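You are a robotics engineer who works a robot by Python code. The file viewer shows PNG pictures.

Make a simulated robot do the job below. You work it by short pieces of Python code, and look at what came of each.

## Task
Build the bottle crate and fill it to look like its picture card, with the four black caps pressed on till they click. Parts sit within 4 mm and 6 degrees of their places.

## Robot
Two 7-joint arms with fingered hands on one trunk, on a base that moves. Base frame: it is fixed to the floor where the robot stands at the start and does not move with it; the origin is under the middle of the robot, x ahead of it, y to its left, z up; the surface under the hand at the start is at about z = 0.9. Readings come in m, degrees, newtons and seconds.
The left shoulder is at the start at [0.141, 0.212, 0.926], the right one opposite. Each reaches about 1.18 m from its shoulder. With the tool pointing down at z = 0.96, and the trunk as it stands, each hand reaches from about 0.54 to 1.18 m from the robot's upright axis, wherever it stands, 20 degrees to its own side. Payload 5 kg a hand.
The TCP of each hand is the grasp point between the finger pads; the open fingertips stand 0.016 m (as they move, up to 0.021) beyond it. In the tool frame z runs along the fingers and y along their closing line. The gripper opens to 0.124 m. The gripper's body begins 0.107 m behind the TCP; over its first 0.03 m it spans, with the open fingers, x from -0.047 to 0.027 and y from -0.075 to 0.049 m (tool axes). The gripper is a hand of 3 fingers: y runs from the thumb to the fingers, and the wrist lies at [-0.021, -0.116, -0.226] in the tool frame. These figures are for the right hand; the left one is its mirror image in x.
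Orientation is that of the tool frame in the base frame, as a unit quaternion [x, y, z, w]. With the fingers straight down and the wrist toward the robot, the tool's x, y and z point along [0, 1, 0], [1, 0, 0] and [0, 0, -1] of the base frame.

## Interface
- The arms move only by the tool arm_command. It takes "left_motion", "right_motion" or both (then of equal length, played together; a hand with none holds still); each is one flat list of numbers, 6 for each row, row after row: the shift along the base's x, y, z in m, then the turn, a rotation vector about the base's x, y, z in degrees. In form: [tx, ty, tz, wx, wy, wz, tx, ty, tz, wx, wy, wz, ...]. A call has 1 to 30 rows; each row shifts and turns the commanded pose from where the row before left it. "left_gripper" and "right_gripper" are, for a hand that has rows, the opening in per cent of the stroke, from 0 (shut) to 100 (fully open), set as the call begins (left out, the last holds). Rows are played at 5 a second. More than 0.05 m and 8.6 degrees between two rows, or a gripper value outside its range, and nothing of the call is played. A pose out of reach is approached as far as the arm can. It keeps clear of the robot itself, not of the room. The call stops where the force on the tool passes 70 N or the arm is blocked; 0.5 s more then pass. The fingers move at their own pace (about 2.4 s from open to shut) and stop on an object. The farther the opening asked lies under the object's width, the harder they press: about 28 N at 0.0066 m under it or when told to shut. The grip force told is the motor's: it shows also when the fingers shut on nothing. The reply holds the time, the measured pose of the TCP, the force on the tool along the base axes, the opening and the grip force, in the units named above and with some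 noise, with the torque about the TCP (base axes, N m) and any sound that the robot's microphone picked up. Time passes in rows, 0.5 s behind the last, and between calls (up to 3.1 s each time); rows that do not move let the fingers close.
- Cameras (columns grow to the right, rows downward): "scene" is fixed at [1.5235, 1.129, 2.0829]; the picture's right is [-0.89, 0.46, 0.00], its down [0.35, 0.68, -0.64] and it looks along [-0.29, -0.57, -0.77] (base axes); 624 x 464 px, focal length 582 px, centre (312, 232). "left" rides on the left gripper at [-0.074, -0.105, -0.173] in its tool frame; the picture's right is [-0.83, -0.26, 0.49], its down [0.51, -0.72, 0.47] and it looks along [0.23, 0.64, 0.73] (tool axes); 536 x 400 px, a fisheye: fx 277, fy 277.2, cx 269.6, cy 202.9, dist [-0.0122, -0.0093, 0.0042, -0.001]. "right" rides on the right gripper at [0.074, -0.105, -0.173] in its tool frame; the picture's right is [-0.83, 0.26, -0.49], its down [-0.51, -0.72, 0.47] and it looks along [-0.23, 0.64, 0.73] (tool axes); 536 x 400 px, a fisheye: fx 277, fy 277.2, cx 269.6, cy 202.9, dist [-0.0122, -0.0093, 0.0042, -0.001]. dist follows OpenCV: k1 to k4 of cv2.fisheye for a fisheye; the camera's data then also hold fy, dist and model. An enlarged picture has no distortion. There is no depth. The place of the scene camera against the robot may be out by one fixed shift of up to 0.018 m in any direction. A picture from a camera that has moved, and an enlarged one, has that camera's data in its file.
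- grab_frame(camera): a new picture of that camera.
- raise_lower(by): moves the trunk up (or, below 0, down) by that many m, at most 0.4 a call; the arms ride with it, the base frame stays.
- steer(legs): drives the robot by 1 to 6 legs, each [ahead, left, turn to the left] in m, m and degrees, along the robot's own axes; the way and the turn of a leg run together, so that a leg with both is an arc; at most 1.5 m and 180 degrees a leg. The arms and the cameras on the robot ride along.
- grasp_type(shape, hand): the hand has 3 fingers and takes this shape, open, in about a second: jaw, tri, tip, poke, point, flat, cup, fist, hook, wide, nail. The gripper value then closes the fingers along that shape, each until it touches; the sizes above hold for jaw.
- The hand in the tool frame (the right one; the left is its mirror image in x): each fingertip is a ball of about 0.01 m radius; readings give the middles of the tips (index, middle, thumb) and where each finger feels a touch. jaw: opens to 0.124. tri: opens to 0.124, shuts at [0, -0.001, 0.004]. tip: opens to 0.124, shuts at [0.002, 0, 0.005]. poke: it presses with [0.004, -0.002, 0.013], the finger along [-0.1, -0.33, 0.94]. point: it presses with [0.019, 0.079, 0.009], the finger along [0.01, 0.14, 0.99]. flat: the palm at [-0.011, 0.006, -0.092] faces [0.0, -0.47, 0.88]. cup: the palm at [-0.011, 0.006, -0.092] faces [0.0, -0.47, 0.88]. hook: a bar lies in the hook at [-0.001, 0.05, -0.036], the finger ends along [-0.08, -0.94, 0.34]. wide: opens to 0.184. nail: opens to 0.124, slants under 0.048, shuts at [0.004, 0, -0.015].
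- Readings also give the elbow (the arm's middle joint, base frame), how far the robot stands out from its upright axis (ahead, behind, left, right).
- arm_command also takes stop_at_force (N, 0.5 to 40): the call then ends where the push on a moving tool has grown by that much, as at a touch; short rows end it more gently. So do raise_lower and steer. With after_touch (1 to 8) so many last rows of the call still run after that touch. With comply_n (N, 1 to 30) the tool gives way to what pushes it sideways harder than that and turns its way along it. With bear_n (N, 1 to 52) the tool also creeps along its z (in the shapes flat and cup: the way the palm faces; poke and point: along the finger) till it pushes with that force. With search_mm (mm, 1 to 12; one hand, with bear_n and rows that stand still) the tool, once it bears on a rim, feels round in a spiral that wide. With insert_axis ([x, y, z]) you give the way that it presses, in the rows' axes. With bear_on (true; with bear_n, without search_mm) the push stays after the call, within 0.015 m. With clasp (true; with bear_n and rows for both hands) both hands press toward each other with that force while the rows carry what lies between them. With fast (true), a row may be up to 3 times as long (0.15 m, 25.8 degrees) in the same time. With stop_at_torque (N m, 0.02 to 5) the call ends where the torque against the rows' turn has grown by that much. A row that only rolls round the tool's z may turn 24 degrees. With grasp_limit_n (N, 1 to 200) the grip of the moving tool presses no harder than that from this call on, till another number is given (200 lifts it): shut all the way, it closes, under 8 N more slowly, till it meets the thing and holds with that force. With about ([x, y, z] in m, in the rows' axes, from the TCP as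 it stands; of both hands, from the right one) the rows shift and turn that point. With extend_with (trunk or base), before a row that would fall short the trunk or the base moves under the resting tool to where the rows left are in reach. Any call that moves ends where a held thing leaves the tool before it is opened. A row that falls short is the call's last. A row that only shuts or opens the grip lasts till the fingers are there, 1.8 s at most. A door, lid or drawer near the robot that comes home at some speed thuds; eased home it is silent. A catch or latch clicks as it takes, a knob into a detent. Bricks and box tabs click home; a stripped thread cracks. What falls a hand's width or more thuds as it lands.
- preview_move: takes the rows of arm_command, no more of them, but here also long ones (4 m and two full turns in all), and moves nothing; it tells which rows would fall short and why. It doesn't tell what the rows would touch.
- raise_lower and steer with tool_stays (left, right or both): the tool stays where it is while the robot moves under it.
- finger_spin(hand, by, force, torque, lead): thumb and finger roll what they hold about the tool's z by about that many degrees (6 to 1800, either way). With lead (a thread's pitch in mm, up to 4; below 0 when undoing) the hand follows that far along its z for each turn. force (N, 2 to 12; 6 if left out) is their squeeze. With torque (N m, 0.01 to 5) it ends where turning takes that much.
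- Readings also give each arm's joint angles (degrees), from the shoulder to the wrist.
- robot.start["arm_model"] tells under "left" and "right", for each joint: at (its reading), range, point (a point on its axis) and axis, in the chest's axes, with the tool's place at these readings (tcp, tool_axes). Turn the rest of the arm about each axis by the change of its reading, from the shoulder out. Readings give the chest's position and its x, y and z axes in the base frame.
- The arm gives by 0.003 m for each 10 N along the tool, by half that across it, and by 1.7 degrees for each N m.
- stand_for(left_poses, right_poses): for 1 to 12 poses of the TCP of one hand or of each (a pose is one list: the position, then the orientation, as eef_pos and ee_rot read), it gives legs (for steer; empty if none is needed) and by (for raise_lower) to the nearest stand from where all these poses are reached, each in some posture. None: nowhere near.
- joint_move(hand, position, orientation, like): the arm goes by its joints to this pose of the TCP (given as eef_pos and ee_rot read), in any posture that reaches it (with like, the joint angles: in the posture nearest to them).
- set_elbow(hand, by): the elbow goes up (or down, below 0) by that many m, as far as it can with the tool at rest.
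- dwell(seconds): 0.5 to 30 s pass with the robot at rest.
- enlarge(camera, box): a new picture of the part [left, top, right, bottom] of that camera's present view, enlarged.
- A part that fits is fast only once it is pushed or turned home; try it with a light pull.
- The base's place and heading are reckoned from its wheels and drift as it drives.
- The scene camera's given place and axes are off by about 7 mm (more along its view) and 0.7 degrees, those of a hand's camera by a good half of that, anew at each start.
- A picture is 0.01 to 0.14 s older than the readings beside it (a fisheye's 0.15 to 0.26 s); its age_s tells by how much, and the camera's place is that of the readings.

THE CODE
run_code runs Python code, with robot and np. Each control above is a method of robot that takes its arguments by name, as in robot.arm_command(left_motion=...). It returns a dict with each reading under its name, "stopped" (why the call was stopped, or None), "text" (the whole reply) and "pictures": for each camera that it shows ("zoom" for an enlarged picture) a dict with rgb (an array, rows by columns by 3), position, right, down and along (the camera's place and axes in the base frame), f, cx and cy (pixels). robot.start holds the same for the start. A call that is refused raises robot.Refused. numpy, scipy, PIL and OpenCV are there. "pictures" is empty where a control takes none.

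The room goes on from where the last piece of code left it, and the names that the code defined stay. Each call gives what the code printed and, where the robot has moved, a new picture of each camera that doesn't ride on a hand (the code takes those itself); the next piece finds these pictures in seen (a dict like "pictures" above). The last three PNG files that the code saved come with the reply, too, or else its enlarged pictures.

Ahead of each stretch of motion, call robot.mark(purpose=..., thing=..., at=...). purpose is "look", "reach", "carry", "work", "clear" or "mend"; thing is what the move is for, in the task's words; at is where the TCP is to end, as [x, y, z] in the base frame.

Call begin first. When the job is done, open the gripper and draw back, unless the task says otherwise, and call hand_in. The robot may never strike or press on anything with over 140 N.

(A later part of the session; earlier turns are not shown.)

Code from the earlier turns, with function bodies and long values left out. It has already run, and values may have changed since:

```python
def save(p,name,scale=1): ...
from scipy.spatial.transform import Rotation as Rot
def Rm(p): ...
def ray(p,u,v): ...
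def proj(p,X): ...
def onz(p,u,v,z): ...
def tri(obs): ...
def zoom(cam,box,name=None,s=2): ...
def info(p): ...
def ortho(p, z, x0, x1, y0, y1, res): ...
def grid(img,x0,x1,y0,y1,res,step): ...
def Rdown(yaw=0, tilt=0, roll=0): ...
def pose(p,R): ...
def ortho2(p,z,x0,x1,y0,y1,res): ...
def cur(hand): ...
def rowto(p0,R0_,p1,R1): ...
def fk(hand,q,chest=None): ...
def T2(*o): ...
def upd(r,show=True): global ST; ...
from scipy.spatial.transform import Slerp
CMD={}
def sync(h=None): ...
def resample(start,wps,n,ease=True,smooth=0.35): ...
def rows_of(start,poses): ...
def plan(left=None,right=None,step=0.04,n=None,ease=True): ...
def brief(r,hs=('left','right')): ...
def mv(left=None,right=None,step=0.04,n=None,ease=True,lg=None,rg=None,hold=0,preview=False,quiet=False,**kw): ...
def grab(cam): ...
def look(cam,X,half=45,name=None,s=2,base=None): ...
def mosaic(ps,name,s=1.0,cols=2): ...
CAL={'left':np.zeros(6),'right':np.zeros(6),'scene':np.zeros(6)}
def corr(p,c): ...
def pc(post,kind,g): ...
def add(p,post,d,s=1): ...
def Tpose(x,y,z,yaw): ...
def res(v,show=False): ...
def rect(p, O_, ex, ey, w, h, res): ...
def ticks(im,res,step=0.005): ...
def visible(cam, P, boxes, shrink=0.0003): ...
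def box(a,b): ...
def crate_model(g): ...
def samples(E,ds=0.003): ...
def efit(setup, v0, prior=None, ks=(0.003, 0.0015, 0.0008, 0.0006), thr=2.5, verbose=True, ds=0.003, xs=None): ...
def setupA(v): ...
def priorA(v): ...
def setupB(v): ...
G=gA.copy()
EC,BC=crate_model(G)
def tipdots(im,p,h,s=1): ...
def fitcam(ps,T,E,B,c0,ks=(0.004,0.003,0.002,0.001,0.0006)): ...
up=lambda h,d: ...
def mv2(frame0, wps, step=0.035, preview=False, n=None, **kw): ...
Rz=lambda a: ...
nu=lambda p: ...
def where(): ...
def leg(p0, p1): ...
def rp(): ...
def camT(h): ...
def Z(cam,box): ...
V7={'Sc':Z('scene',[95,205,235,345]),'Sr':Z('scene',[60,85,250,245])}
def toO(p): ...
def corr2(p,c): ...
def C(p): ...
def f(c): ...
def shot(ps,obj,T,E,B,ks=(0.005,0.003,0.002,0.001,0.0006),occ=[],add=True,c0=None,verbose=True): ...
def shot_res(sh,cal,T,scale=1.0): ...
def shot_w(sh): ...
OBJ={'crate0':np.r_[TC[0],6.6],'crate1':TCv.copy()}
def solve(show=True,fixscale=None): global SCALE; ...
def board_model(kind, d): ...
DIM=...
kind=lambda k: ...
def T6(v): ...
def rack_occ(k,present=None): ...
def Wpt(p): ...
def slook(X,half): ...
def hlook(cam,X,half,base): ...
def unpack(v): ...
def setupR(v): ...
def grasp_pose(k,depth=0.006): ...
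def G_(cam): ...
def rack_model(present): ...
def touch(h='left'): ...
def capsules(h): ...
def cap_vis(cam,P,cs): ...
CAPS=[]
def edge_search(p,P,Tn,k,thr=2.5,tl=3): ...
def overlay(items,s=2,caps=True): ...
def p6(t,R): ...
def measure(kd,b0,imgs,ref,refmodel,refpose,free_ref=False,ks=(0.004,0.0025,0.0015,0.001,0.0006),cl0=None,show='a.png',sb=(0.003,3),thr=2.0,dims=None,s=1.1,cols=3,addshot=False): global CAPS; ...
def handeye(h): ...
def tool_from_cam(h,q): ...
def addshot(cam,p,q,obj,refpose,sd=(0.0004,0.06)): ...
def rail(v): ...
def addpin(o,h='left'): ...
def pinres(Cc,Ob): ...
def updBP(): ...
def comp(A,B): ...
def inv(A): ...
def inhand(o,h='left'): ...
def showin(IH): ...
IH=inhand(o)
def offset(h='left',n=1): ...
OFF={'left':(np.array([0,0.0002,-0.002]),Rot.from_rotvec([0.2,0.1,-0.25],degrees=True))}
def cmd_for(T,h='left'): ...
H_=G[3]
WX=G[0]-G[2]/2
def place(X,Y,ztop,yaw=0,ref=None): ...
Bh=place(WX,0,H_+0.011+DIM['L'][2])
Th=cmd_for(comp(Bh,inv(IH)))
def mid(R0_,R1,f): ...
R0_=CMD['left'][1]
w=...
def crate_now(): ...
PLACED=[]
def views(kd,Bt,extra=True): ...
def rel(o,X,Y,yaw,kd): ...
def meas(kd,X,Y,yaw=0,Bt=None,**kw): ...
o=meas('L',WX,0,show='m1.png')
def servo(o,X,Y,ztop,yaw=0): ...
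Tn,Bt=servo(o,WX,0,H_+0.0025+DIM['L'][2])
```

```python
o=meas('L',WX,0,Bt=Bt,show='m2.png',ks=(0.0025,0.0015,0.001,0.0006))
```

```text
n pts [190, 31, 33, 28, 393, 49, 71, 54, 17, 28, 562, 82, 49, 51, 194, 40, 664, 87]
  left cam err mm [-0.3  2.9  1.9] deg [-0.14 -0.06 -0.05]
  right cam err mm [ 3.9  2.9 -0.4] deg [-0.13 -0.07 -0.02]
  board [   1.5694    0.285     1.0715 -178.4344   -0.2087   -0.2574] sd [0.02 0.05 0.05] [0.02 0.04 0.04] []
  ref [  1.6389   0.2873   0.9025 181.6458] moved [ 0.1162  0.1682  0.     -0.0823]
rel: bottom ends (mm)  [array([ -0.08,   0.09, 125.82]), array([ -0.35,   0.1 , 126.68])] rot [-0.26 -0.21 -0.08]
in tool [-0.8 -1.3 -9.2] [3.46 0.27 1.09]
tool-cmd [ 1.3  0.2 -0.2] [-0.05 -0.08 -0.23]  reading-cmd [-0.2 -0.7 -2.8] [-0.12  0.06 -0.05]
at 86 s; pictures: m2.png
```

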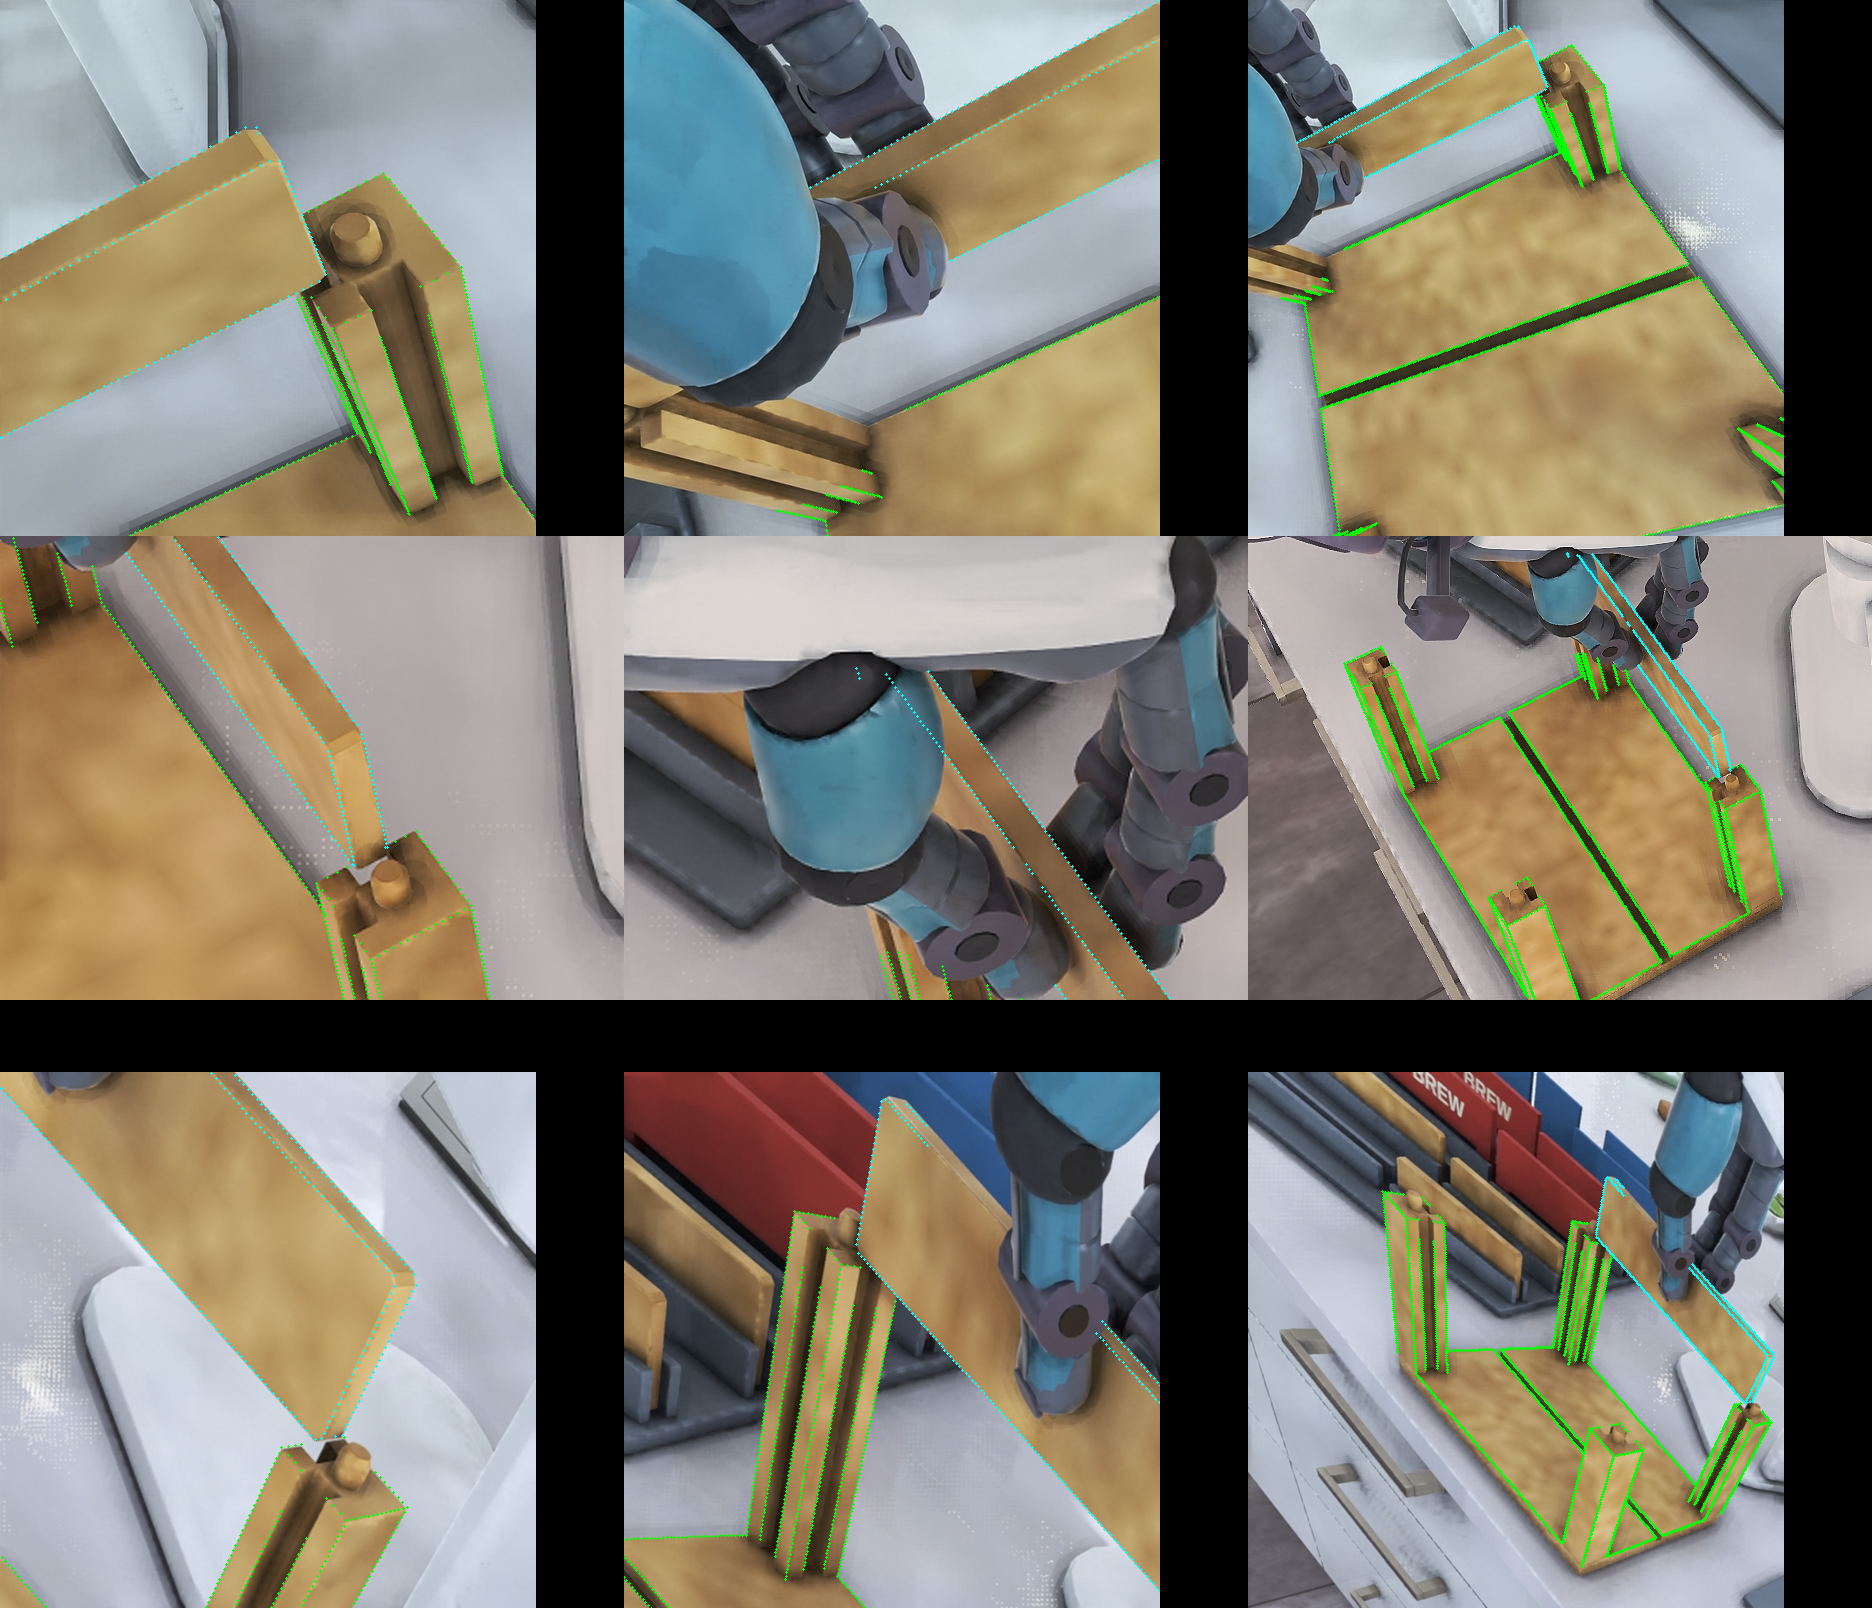

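```python
TP=G[4]
def insert(o,kd,X,Y,ztop,yaw=0,force=4,over=0.001):
    T1,_=servo(o,X,Y,comp(inv(Tpose(*o['ref'])),T6(o['b']))[0][2]-0.002,yaw)
    Tn,Bt=servo(o,X,Y,ztop-over,yaw)
    robot.mark(purpose='work',thing=THING,at=list(map(float,Tn[0])))
    dz=T1[0][2]-Tn[0][2]; n=int(np.ceil(dz/0.005))
    ps=[T1]+[(T1[0]+(Tn[0]-T1[0])*(i+1)/n,Tn[1]) for i in range(n)]
    r=upd(robot.arm_command(left_motion=rows_of(CMD['left'],ps),stop_at_force=force),False)
    if r['stopped']:
        P=cur('left')[0]-OFF['left'][0]; f_=np.clip((T1[0][2]-P[2])/dz,-0.1,1); CMD['left']=(T1[0]+(Tn[0]-T1[0])*f_,Tn[1])
    else: CMD['left']=Tn
    brief(r,('left',)); print('short of the target by mm',(CMD['left'][0][2]-Tn[0][2]-over)*1e3)
    return (Bt[0]+[0,0,CMD['left'][0][2]-Tn[0][2]],Bt[1])
THING='long wooden slat'
Bt=insert(o,'L',WX,0,TP+DIM['L'][2])
```

```text
t=86.8 stopped=stopped in row 3 (left hand): the force on the tool changed by as much as was asked; the commanded pose now lies on the row's line, as far along as the tool got
 left p=[1.5663, 0.2836, 1.0584] F=[-0.5, 0.3, -0.8] T=[-0.01, 0.0, -0.01] w=0.0028 g=25.8 q=[86.1, 22.2, -60.4, 112.1, 30.8, -103.6, 67.4] elb=[1.8058, -0.1245, 1.0967]
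  * left_touch: [[-0.0087, 0.0023, 0.0042], [0.0167, 0.0026, 0.0038], [0.0007, -0.0054, 0.0031]]
  * left joints allow a turn about the tool's z of: [240.0, -90.0]
  * stopped in row 3 (left hand): the force on the tool changed by as much as was asked; the commanded pose now lies on the row's line, as far along as the tool got
short of the target by mm 114.0591506293902
at 87 s; pictures: scene
```

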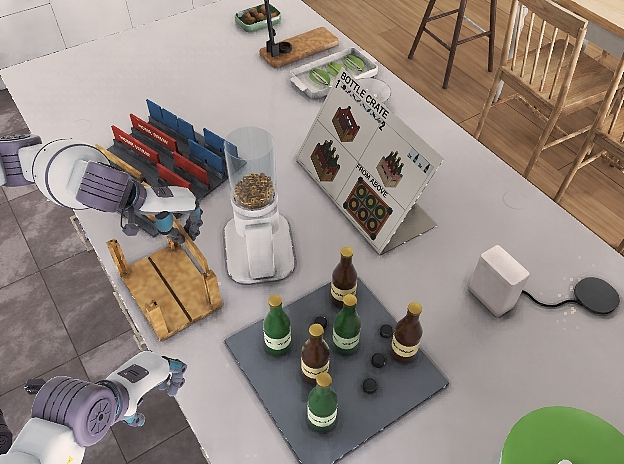

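```python
o=meas('L',WX,0,Bt=Bt,show='m3.png',ks=(0.0025,0.0015,0.001,0.0006))
```

```text
n pts [189, 31, 28, 29, 364, 51, 71, 54, 23, 28, 559, 82, 51, 53, 197, 39, 673, 86]
  left cam err mm [-1.2  1.3  0.3] deg [-0.12  0.04 -0.03]
  right cam err mm [3.3 2.9 0.4] deg [-0.08 -0.11  0.  ]
  board [   1.5683    0.2848    1.0691 -178.2714    0.6176    0.173 ] sd [0.02 0.05 0.05] [0.02 0.04 0.03] []
  ref [  1.6389   0.2871   0.9025 181.6627] moved [ 0.1097 -0.0364  0.     -0.0653]
rel: bottom ends (mm)  [array([  0.15,   0.34, 124.08]), array([  0.37,   0.34, 123.5 ])] rot [0.17 0.62 0.06]
in tool [-0.9 -1.1 -8.9] [4.15 0.52 0.98]
tool-cmd [ 0.9 -0.3 -0.2] [ 0.02  0.   -0.27]  reading-cmd [ 0.4 -0.7 -2. ] [ 0.05  0.19 -0.29]
at 87 s; pictures: m3.png
```

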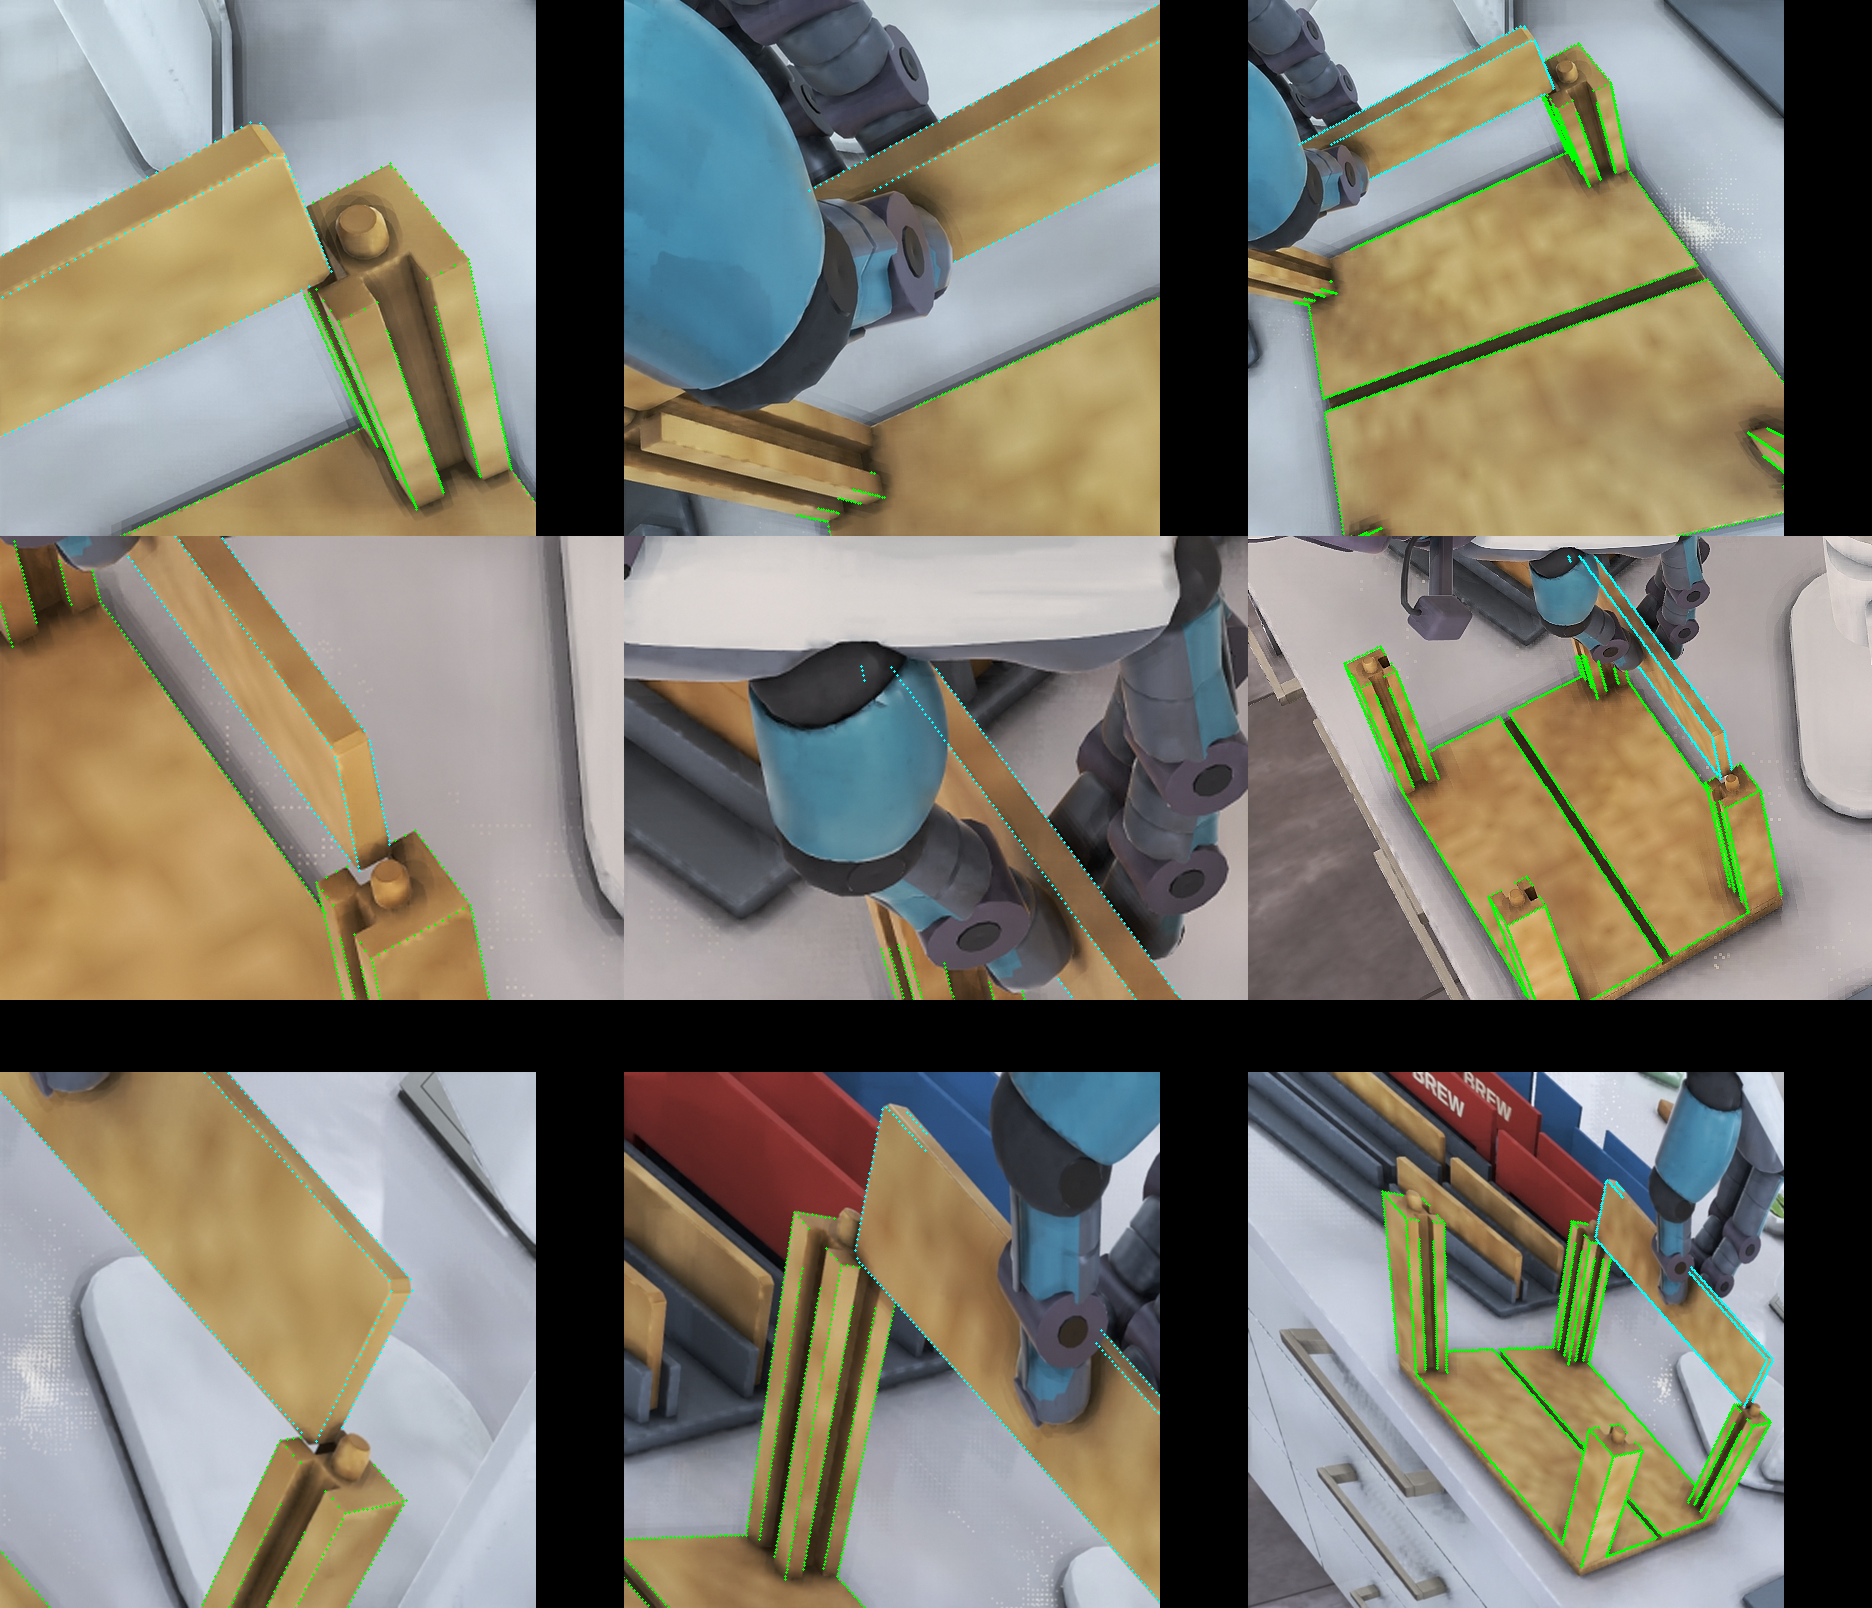

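```python
tc,Rc=Tpose(*o['ref']); pR=tc+Rc.apply([WX,-0.095,H_]); pL=tc+Rc.apply([WX,0.095,H_])
Lb_=G_('left');Rb_=G_('right')
ims=[hlook('left',pR,14,Lb_),slook(pR,7),hlook('right',pR,10,Rb_),hlook('right',pL,10,Rb_)]
def fix(p,o): return C(p) if p['cam']=='scene' else {**p,**{k:o[p['cam']][k] for k in('position','right','down','along')}}
Tb=T6(o['b']); E,B=board_model('L',DIM['L'])
mosaic([overlay([(fix(p,o),(tc,Rc),EC,BC,[(Tb[0],Tb[1],B)],1),(fix(p,o),Tb,E,B,[(tc,Rc,BC)],1)],1.5,caps=False) for p in ims],'m4.png',1,2); print([p['f'] for p in ims])
```

```text
[1999.5, 9310.8, 1999.5, 1999.5]
at 87 s; pictures: m4.png
```

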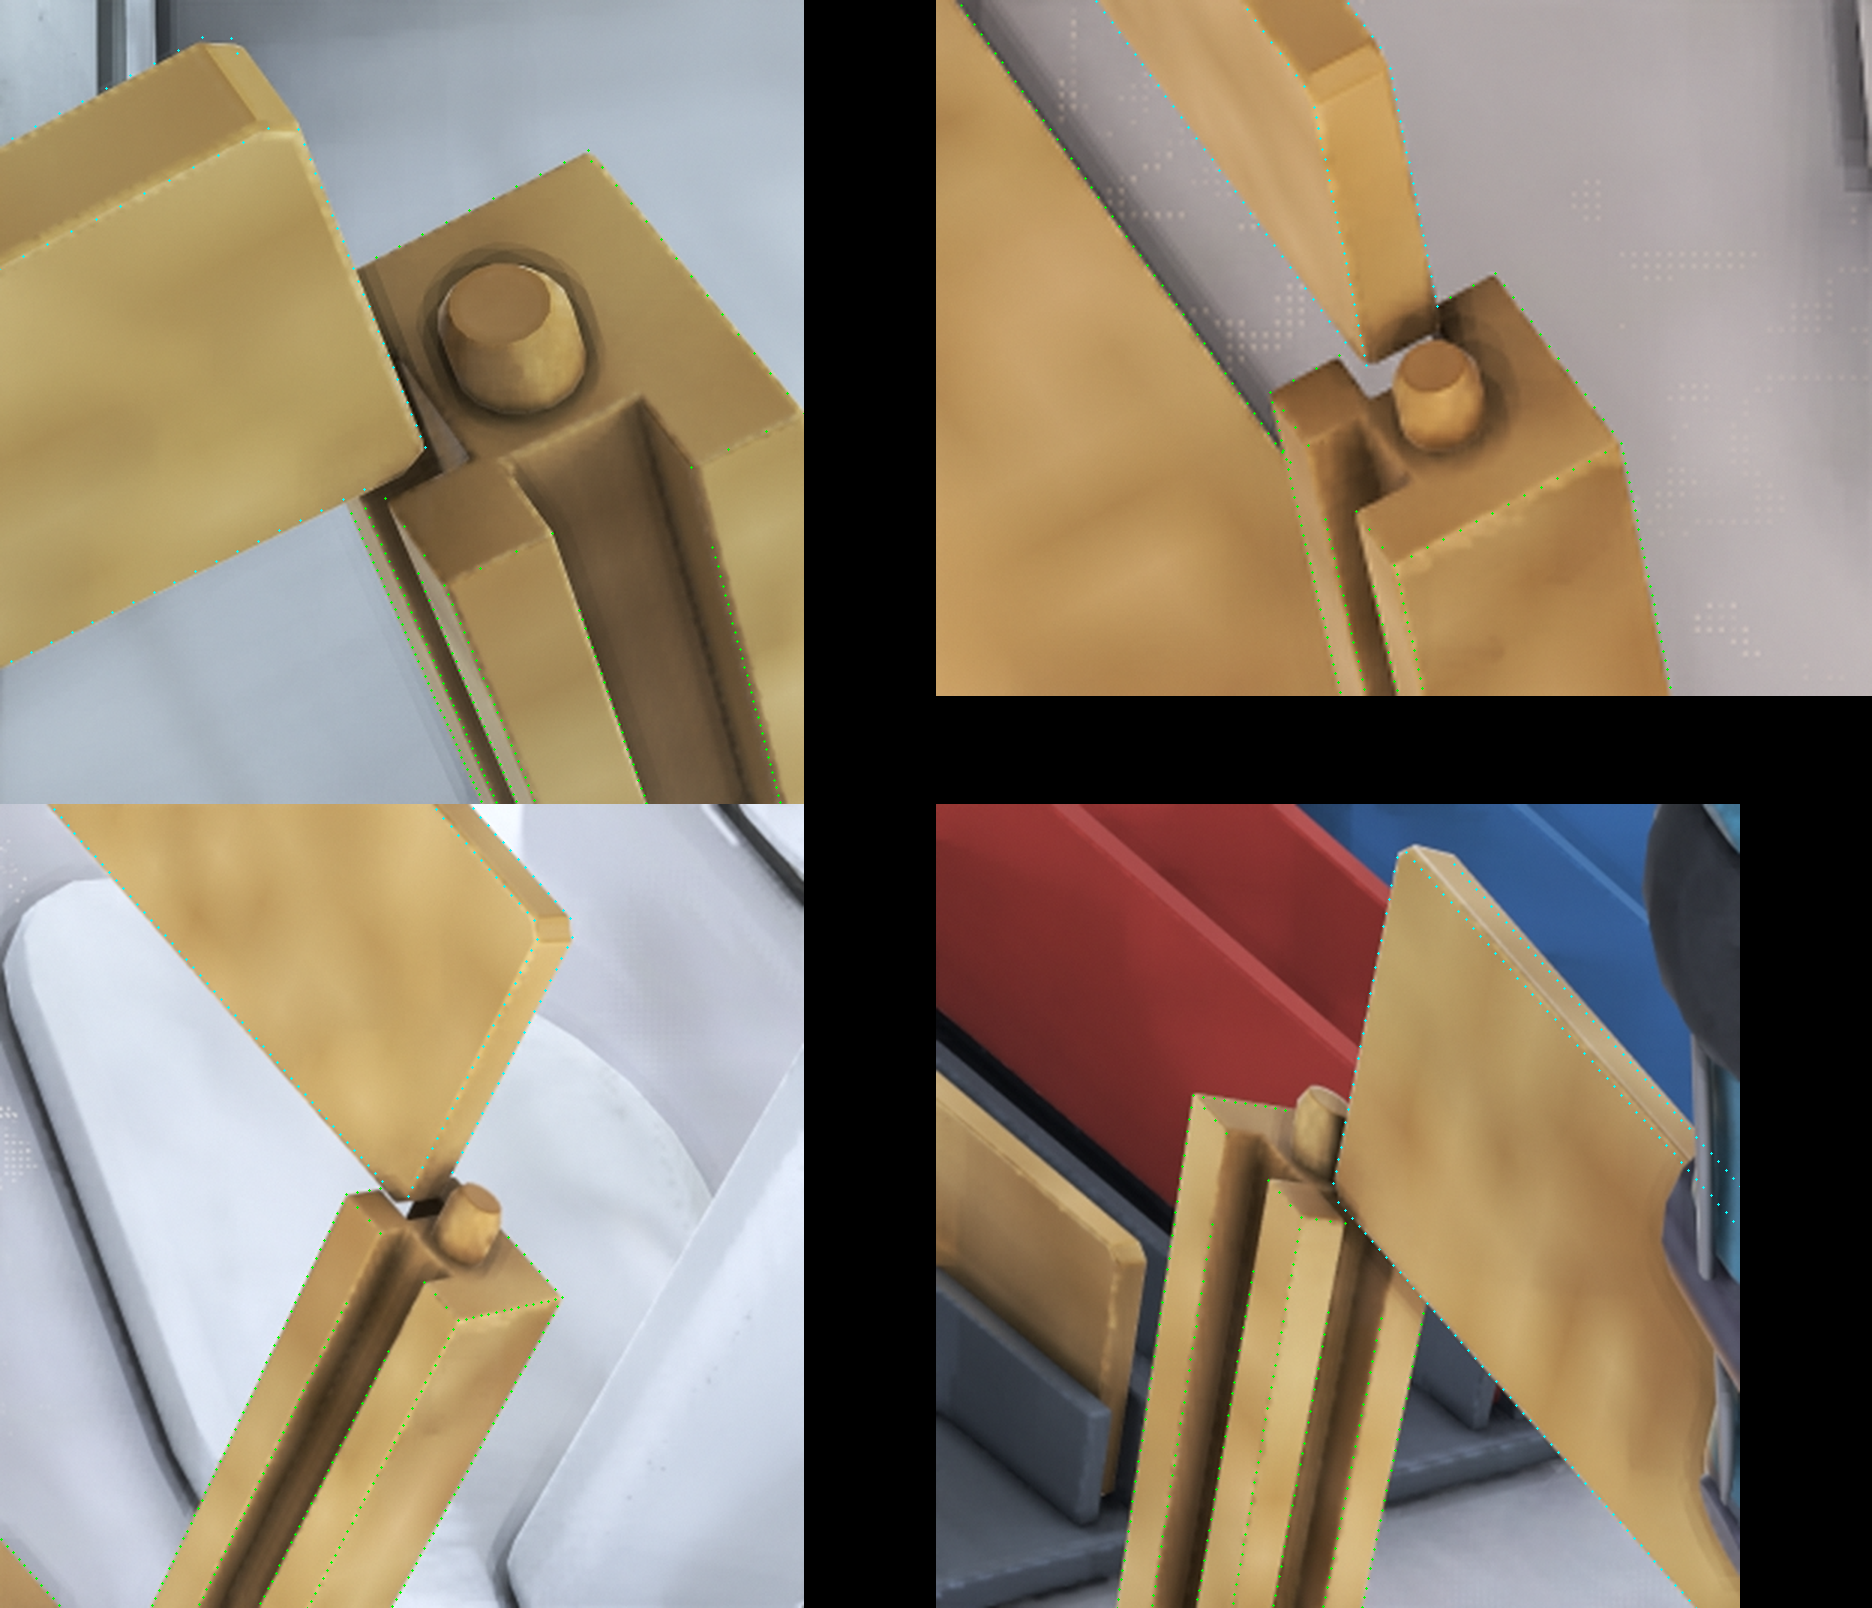

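```python
def insert(o,kd,X,Y,ztop,yaw=0,force=4,over=0.001,slow=4,first=0.0):
    z0=comp(inv(Tpose(*o['ref'])),T6(o['b']))[0][2]
    T1,_=servo(o,X,Y,z0+first,yaw)
    Tn,Bt=servo(o,X,Y,ztop-over,yaw)
    robot.mark(purpose='work',thing=THING,at=list(map(float,Tn[0])))
    dz=T1[0][2]-Tn[0][2]; zs=[0]+[0.0015*(i+1) for i in range(slow)]
    n=min(int(np.ceil((dz-zs[-1])/0.005)),30-len(zs)); zs+=list(np.linspace(zs[-1],dz,n+1)[1:])
    ps=[(T1[0]+(Tn[0]-T1[0])*z/dz,Tn[1]) for z in zs]
    r=upd(robot.arm_command(left_motion=rows_of(CMD['left'],ps),stop_at_force=force),False)
    if r['stopped']:
        P=cur('left')[0]-OFF['left'][0]; f_=np.clip((T1[0][2]-P[2])/dz,-0.1,1); CMD['left']=(T1[0]+(Tn[0]-T1[0])*f_,Tn[1])
    else: CMD['left']=Tn
    brief(r,('left',)); print('short of the target by mm',(CMD['left'][0][2]-Tn[0][2]-over)*1e3)
    return (Bt[0]+[0,0,CMD['left'][0][2]-Tn[0][2]],Bt[1])
Bt=insert(o,'L',WX-0.0002,0,TP+DIM['L'][2],first=0.0005)
```

```text
t=92.9 stopped=stopped in row 27 (left hand): the force on the tool changed by as much as was asked; the commanded pose now lies on the row's line, as far along as the tool got
 left p=[1.5679, 0.2837, 0.9468] F=[-0.2, 0.4, 1.2] T=[-0.03, -0.01, -0.08] w=0.0027 g=26.3 q=[78.8, 24.1, -65.7, 110.5, 23.1, -95.0, 69.7] elb=[1.8416, -0.1363, 1.0427]
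  * left_touch: [[-0.007, 0.0018, 0.0043], [0.0143, 0.0021, 0.0041], [-0.0025, -0.0052, 0.0037]]
  * left joints allow a turn about the tool's z of: [240.0, -30.0]
  * stopped in row 27 (left hand): the force on the tool changed by as much as was asked; the commanded pose now lies on the row's line, as far along as the tool got
short of the target by mm 2.160432225726595
at 93 s; pictures: scene
```

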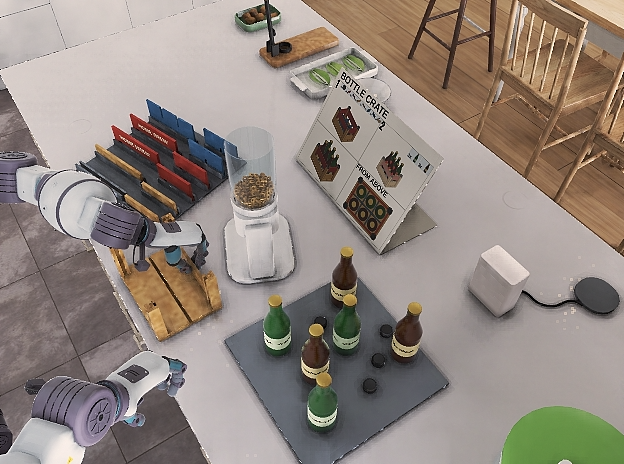

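```python
o=meas('L',WX,0,Bt=Bt,show='m5.png',ks=(0.003,0.0015,0.001,0.0006))
```

```text
n pts [111, 18, 2, 26, 120, 36, 148, 20, 10, 25, 461, 43, 143, 30, 82, 16, 512, 42]
  left cam err mm [-0.4  1.1  0.8] deg [-0.05 -0.04 -0.08]
  right cam err mm [  2.9  -5.4 -10.5] deg [-0.46  0.6  -0.89]
  board [   1.5706    0.2848    0.9592 -178.6771   -0.1563    0.1878] sd [0.08 3.   0.11] [0.05 0.06 0.1 ] []
  ref [  1.6394   0.289    0.9025 180.8848] moved [ 0.6137  1.8657  0.     -0.8432]
rel: bottom ends (mm)  [array([-1.65,  3.24, 14.21]), array([-0.18,  3.25, 13.58])] rot [ 0.19 -0.16  0.44]
in tool [  0.2  -2.4 -10.2] [3.79 0.8  1.24]
tool-cmd [0.9 0.5 0.3] [ 0.13 -0.2  -0.36]  reading-cmd [ 1.2 -0.8 -2. ] [ 0.21 -0.1  -0.24]
at 93 s; pictures: m5.png
```

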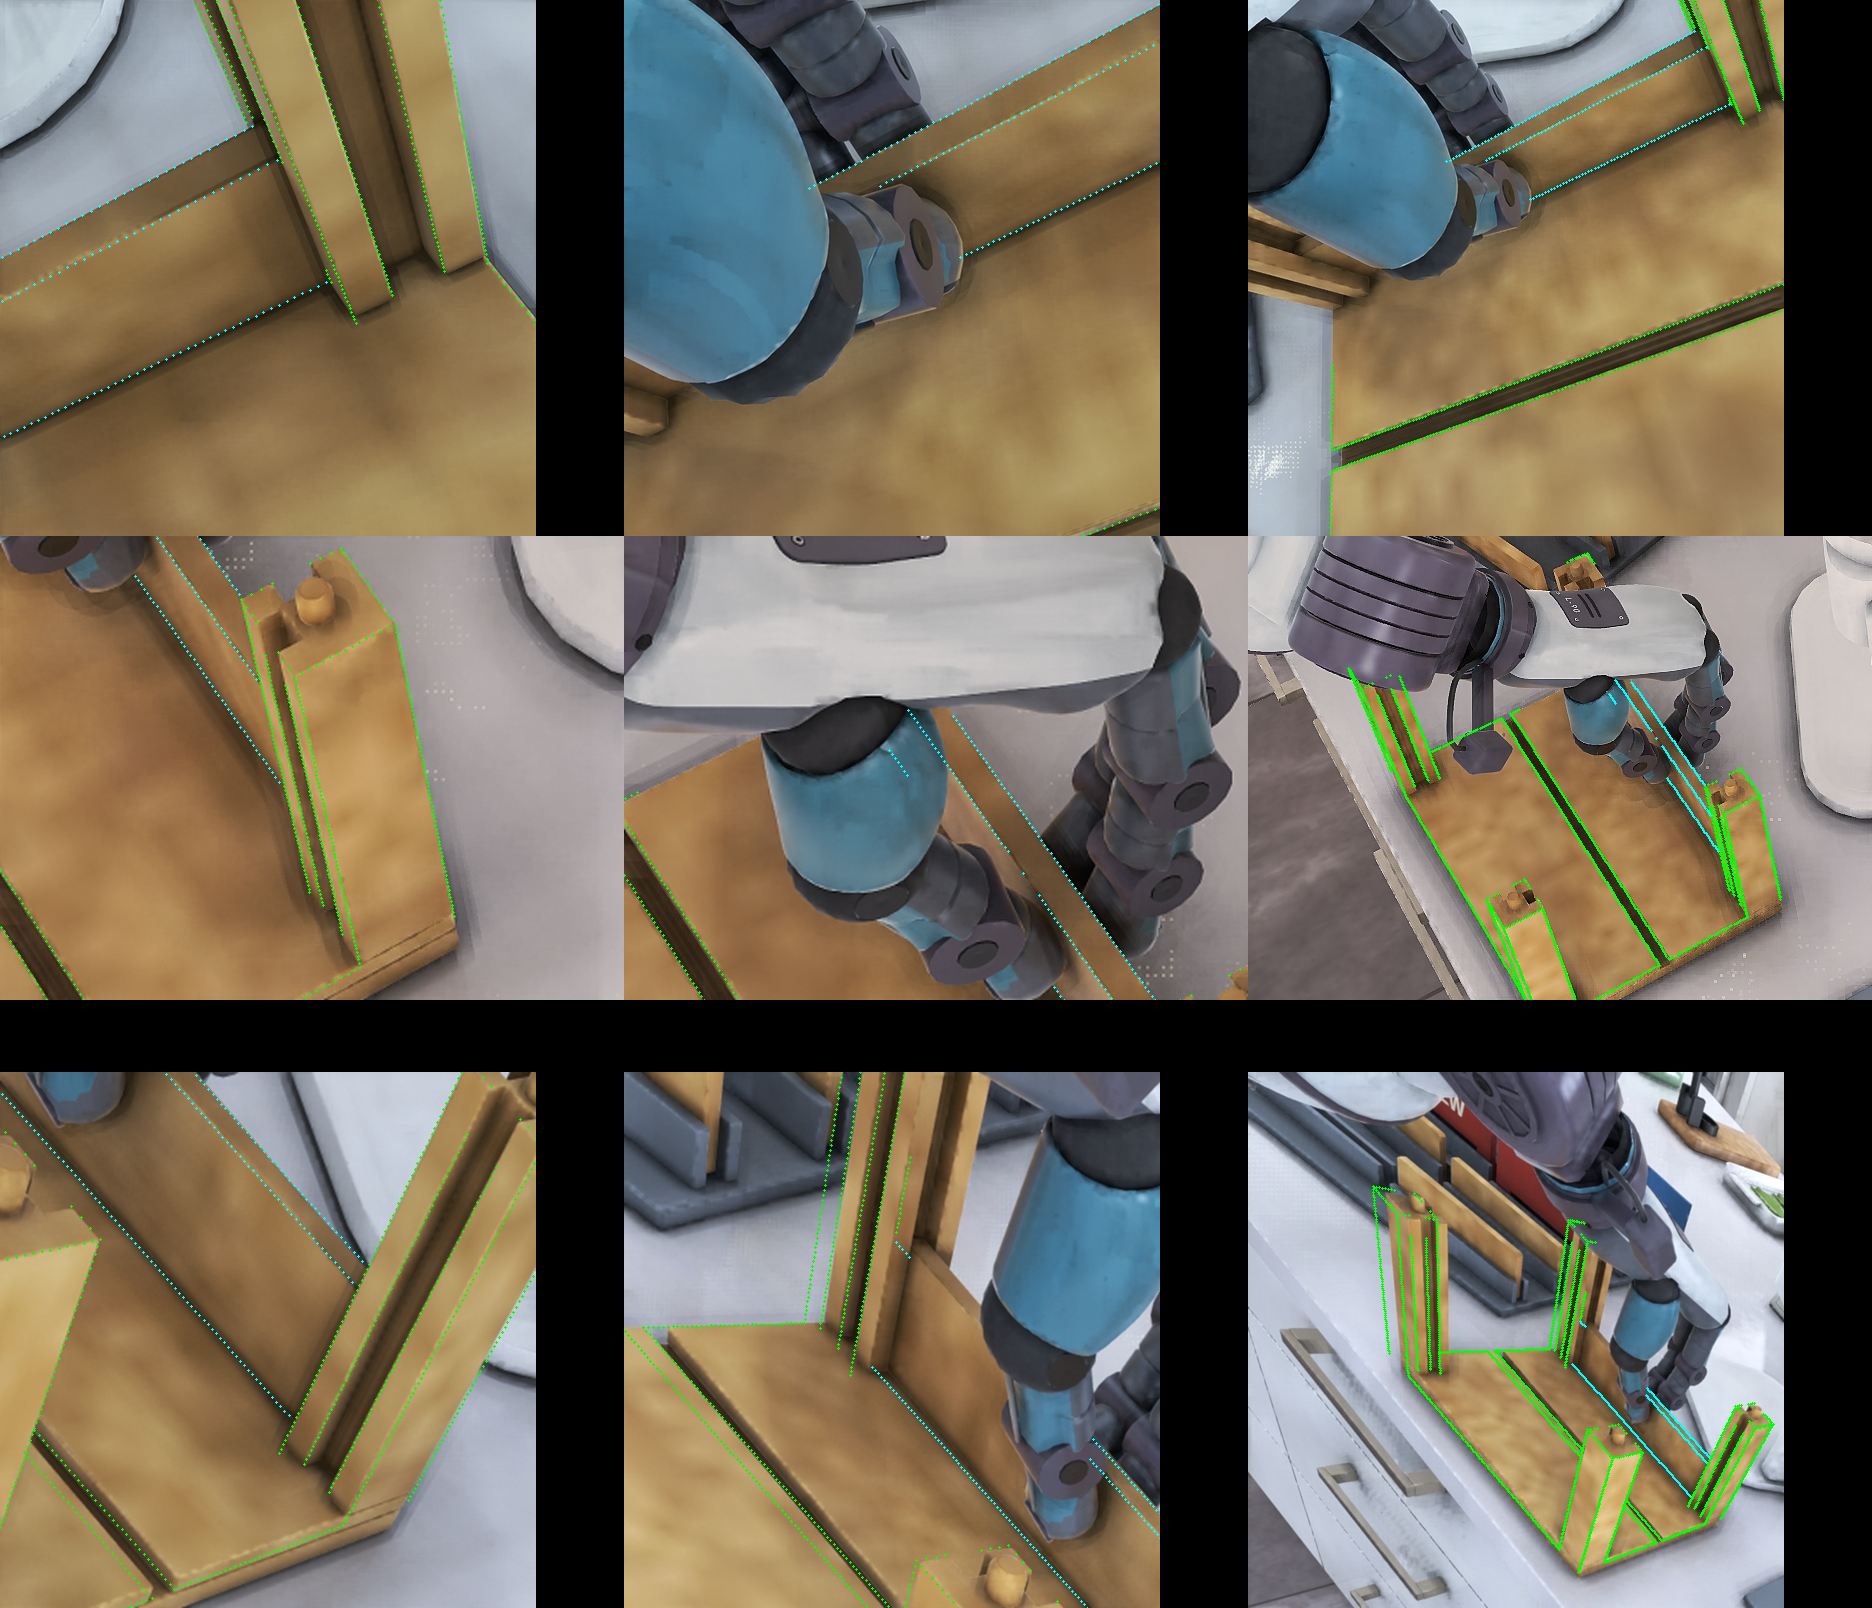

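```python
import inspect
RFIX=None
def measure(kd,b0,imgs,ref,refmodel,refpose,free_ref=False,ks=(0.004,0.0025,0.0015,0.001,0.0006),cl0=None,show='a.png',sb=(0.003,3),thr=2.0,dims=None,s=1.1,cols=3,sel=None):
    global CAPS
    CAPS=capsules('left')+capsules('right')
    Er,Br=refmodel; d0=np.array(DIM[kd]) if kd else None
    # hand cameras: start poses
    st={}
    for p in imgs:
        h=p['cam']
        if h!='scene' and h not in st:
            q=RFIX[h] if (RFIX and h in RFIX) else (corr(p,cl0) if (cl0 is not None and h=='left') else corr(p,CAL[h]))
            st[h]={k:q[k] for k in('position','right','down','along')}
    di=dims or []
    v0=np.r_[b0,np.zeros(12),refpose[[0,1,3]],[d0[i] for i in di]]
    Sc={id(p):C(p) for p in imgs if p['cam']=='scene'}
    M0=board_model(kd,d0) if kd else None
    def su(v):
        T=T6(v[:6]); Tr=Tpose(v[18],v[19],refpose[2],v[20]); out=[]
        base={h:corr(st[h],v[6:12] if h=='left' else v[12:18]) for h in st}
        if di:
            d=d0.copy(); d[di]=v[21:]; E,B=board_model(kd,d)
        elif kd: E,B=M0
        for p in imgs:
            q=Sc[id(p)] if p['cam']=='scene' else {**p,**base[p['cam']]}
            out.append((q,Tr,Er,Br,[(T[0],T[1],B)] if kd else [],0.7))
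            if kd: out.append((q,T,E,B,[(Tr[0],Tr[1],Br)],1.0))
        return out
    cs=lambda h:[0.00015]*3+[0.0003]*3 if (RFIX and h in RFIX) else [0.001]*3+[0.0015]*3
    sg=np.r_[[sb[0]]*3,[sb[1]]*3,cs('left'),cs('right'),([0.003,0.003,1.0] if free_ref else [1e-5,1e-5,1e-3]),[0.002]*len(di)]
    v=efit(su,v0,lambda v:(v-v0)/sg,ks=ks,thr=thr,xs=np.maximum(sg,1e-4),verbose=False)
    its=su(v); n=2 if kd else 1
    if show: mosaic([overlay(its[n*i:n*i+n],s) for i in (sel or range(len(imgs)))],show,1,cols)
    o={'b':v[:6],'ref':np.array([v[18],v[19],refpose[2],v[20]]),'sd':efit.sd,'dims':v[21:]}
    for h in st:
        c=v[6:12] if h=='left' else v[12:18]; o[h]=corr(st[h],c)
        print(' ',h,'cam err mm',(Rm(st[h]).T@c[:3]*1e3).round(1),'deg',np.degrees(Rm(st[h]).T@c[3:]).round(2),end=';')
    print()
    if kd: print('  board',o['b'],'sd',(o['sd'][:3]*1e3).round(2),o['sd'][3:6].round(2),o['dims'])
    if free_ref: print('  ref',o['ref'],'moved',((o['ref']-refpose)*[1e3,1e3,1e3,1]).round(2))
    return o
# the right camera's pose from the earlier, clean fit
pr=ims[2]; oo=measure(None,np.zeros(6),[V7['Rc']],'crate1',(EC,BC),OBJ['crate1'],show=None)
RFIX={'right':oo['right']}; print(oo['right']['position'])
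CR=o['ref'].copy()
o2=measure('L',o['b'],o['imgs'],'crate',crate_now(),CR,free_ref=True,show='m6.png',sel=[0,3,6,7,8,5],s=1.1); r_=rel(o2,WX,0,0,'L')
```

```text
right cam err mm [1.9 0.3 1.2] deg [0.   0.1  0.07];
[1.9246 0.6002 1.2579]
  left cam err mm [ 0.3  0.8 -0.2] deg [-0.15  0.07 -0.21];  right cam err mm [ 0.6  0.6 -0.7] deg [ 0.05 -0.06 -0.11];
  board [   1.5703    0.2848    0.9579 -178.4702   -0.1031    1.0506] sd [0.09 3.   0.1 ] [0.05 0.06 0.1 ] []
  ref [  1.6395   0.2889   0.9025 180.9736] moved [ 0.06 -0.11  0.    0.09]
rel: bottom ends (mm)  [array([-1.54,  3.7 , 14.42]), array([ 0.33,  3.75, 10.89])] rot [ 1.05 -0.1   0.56]
at 93 s; pictures: none, as the robot has not moved
```

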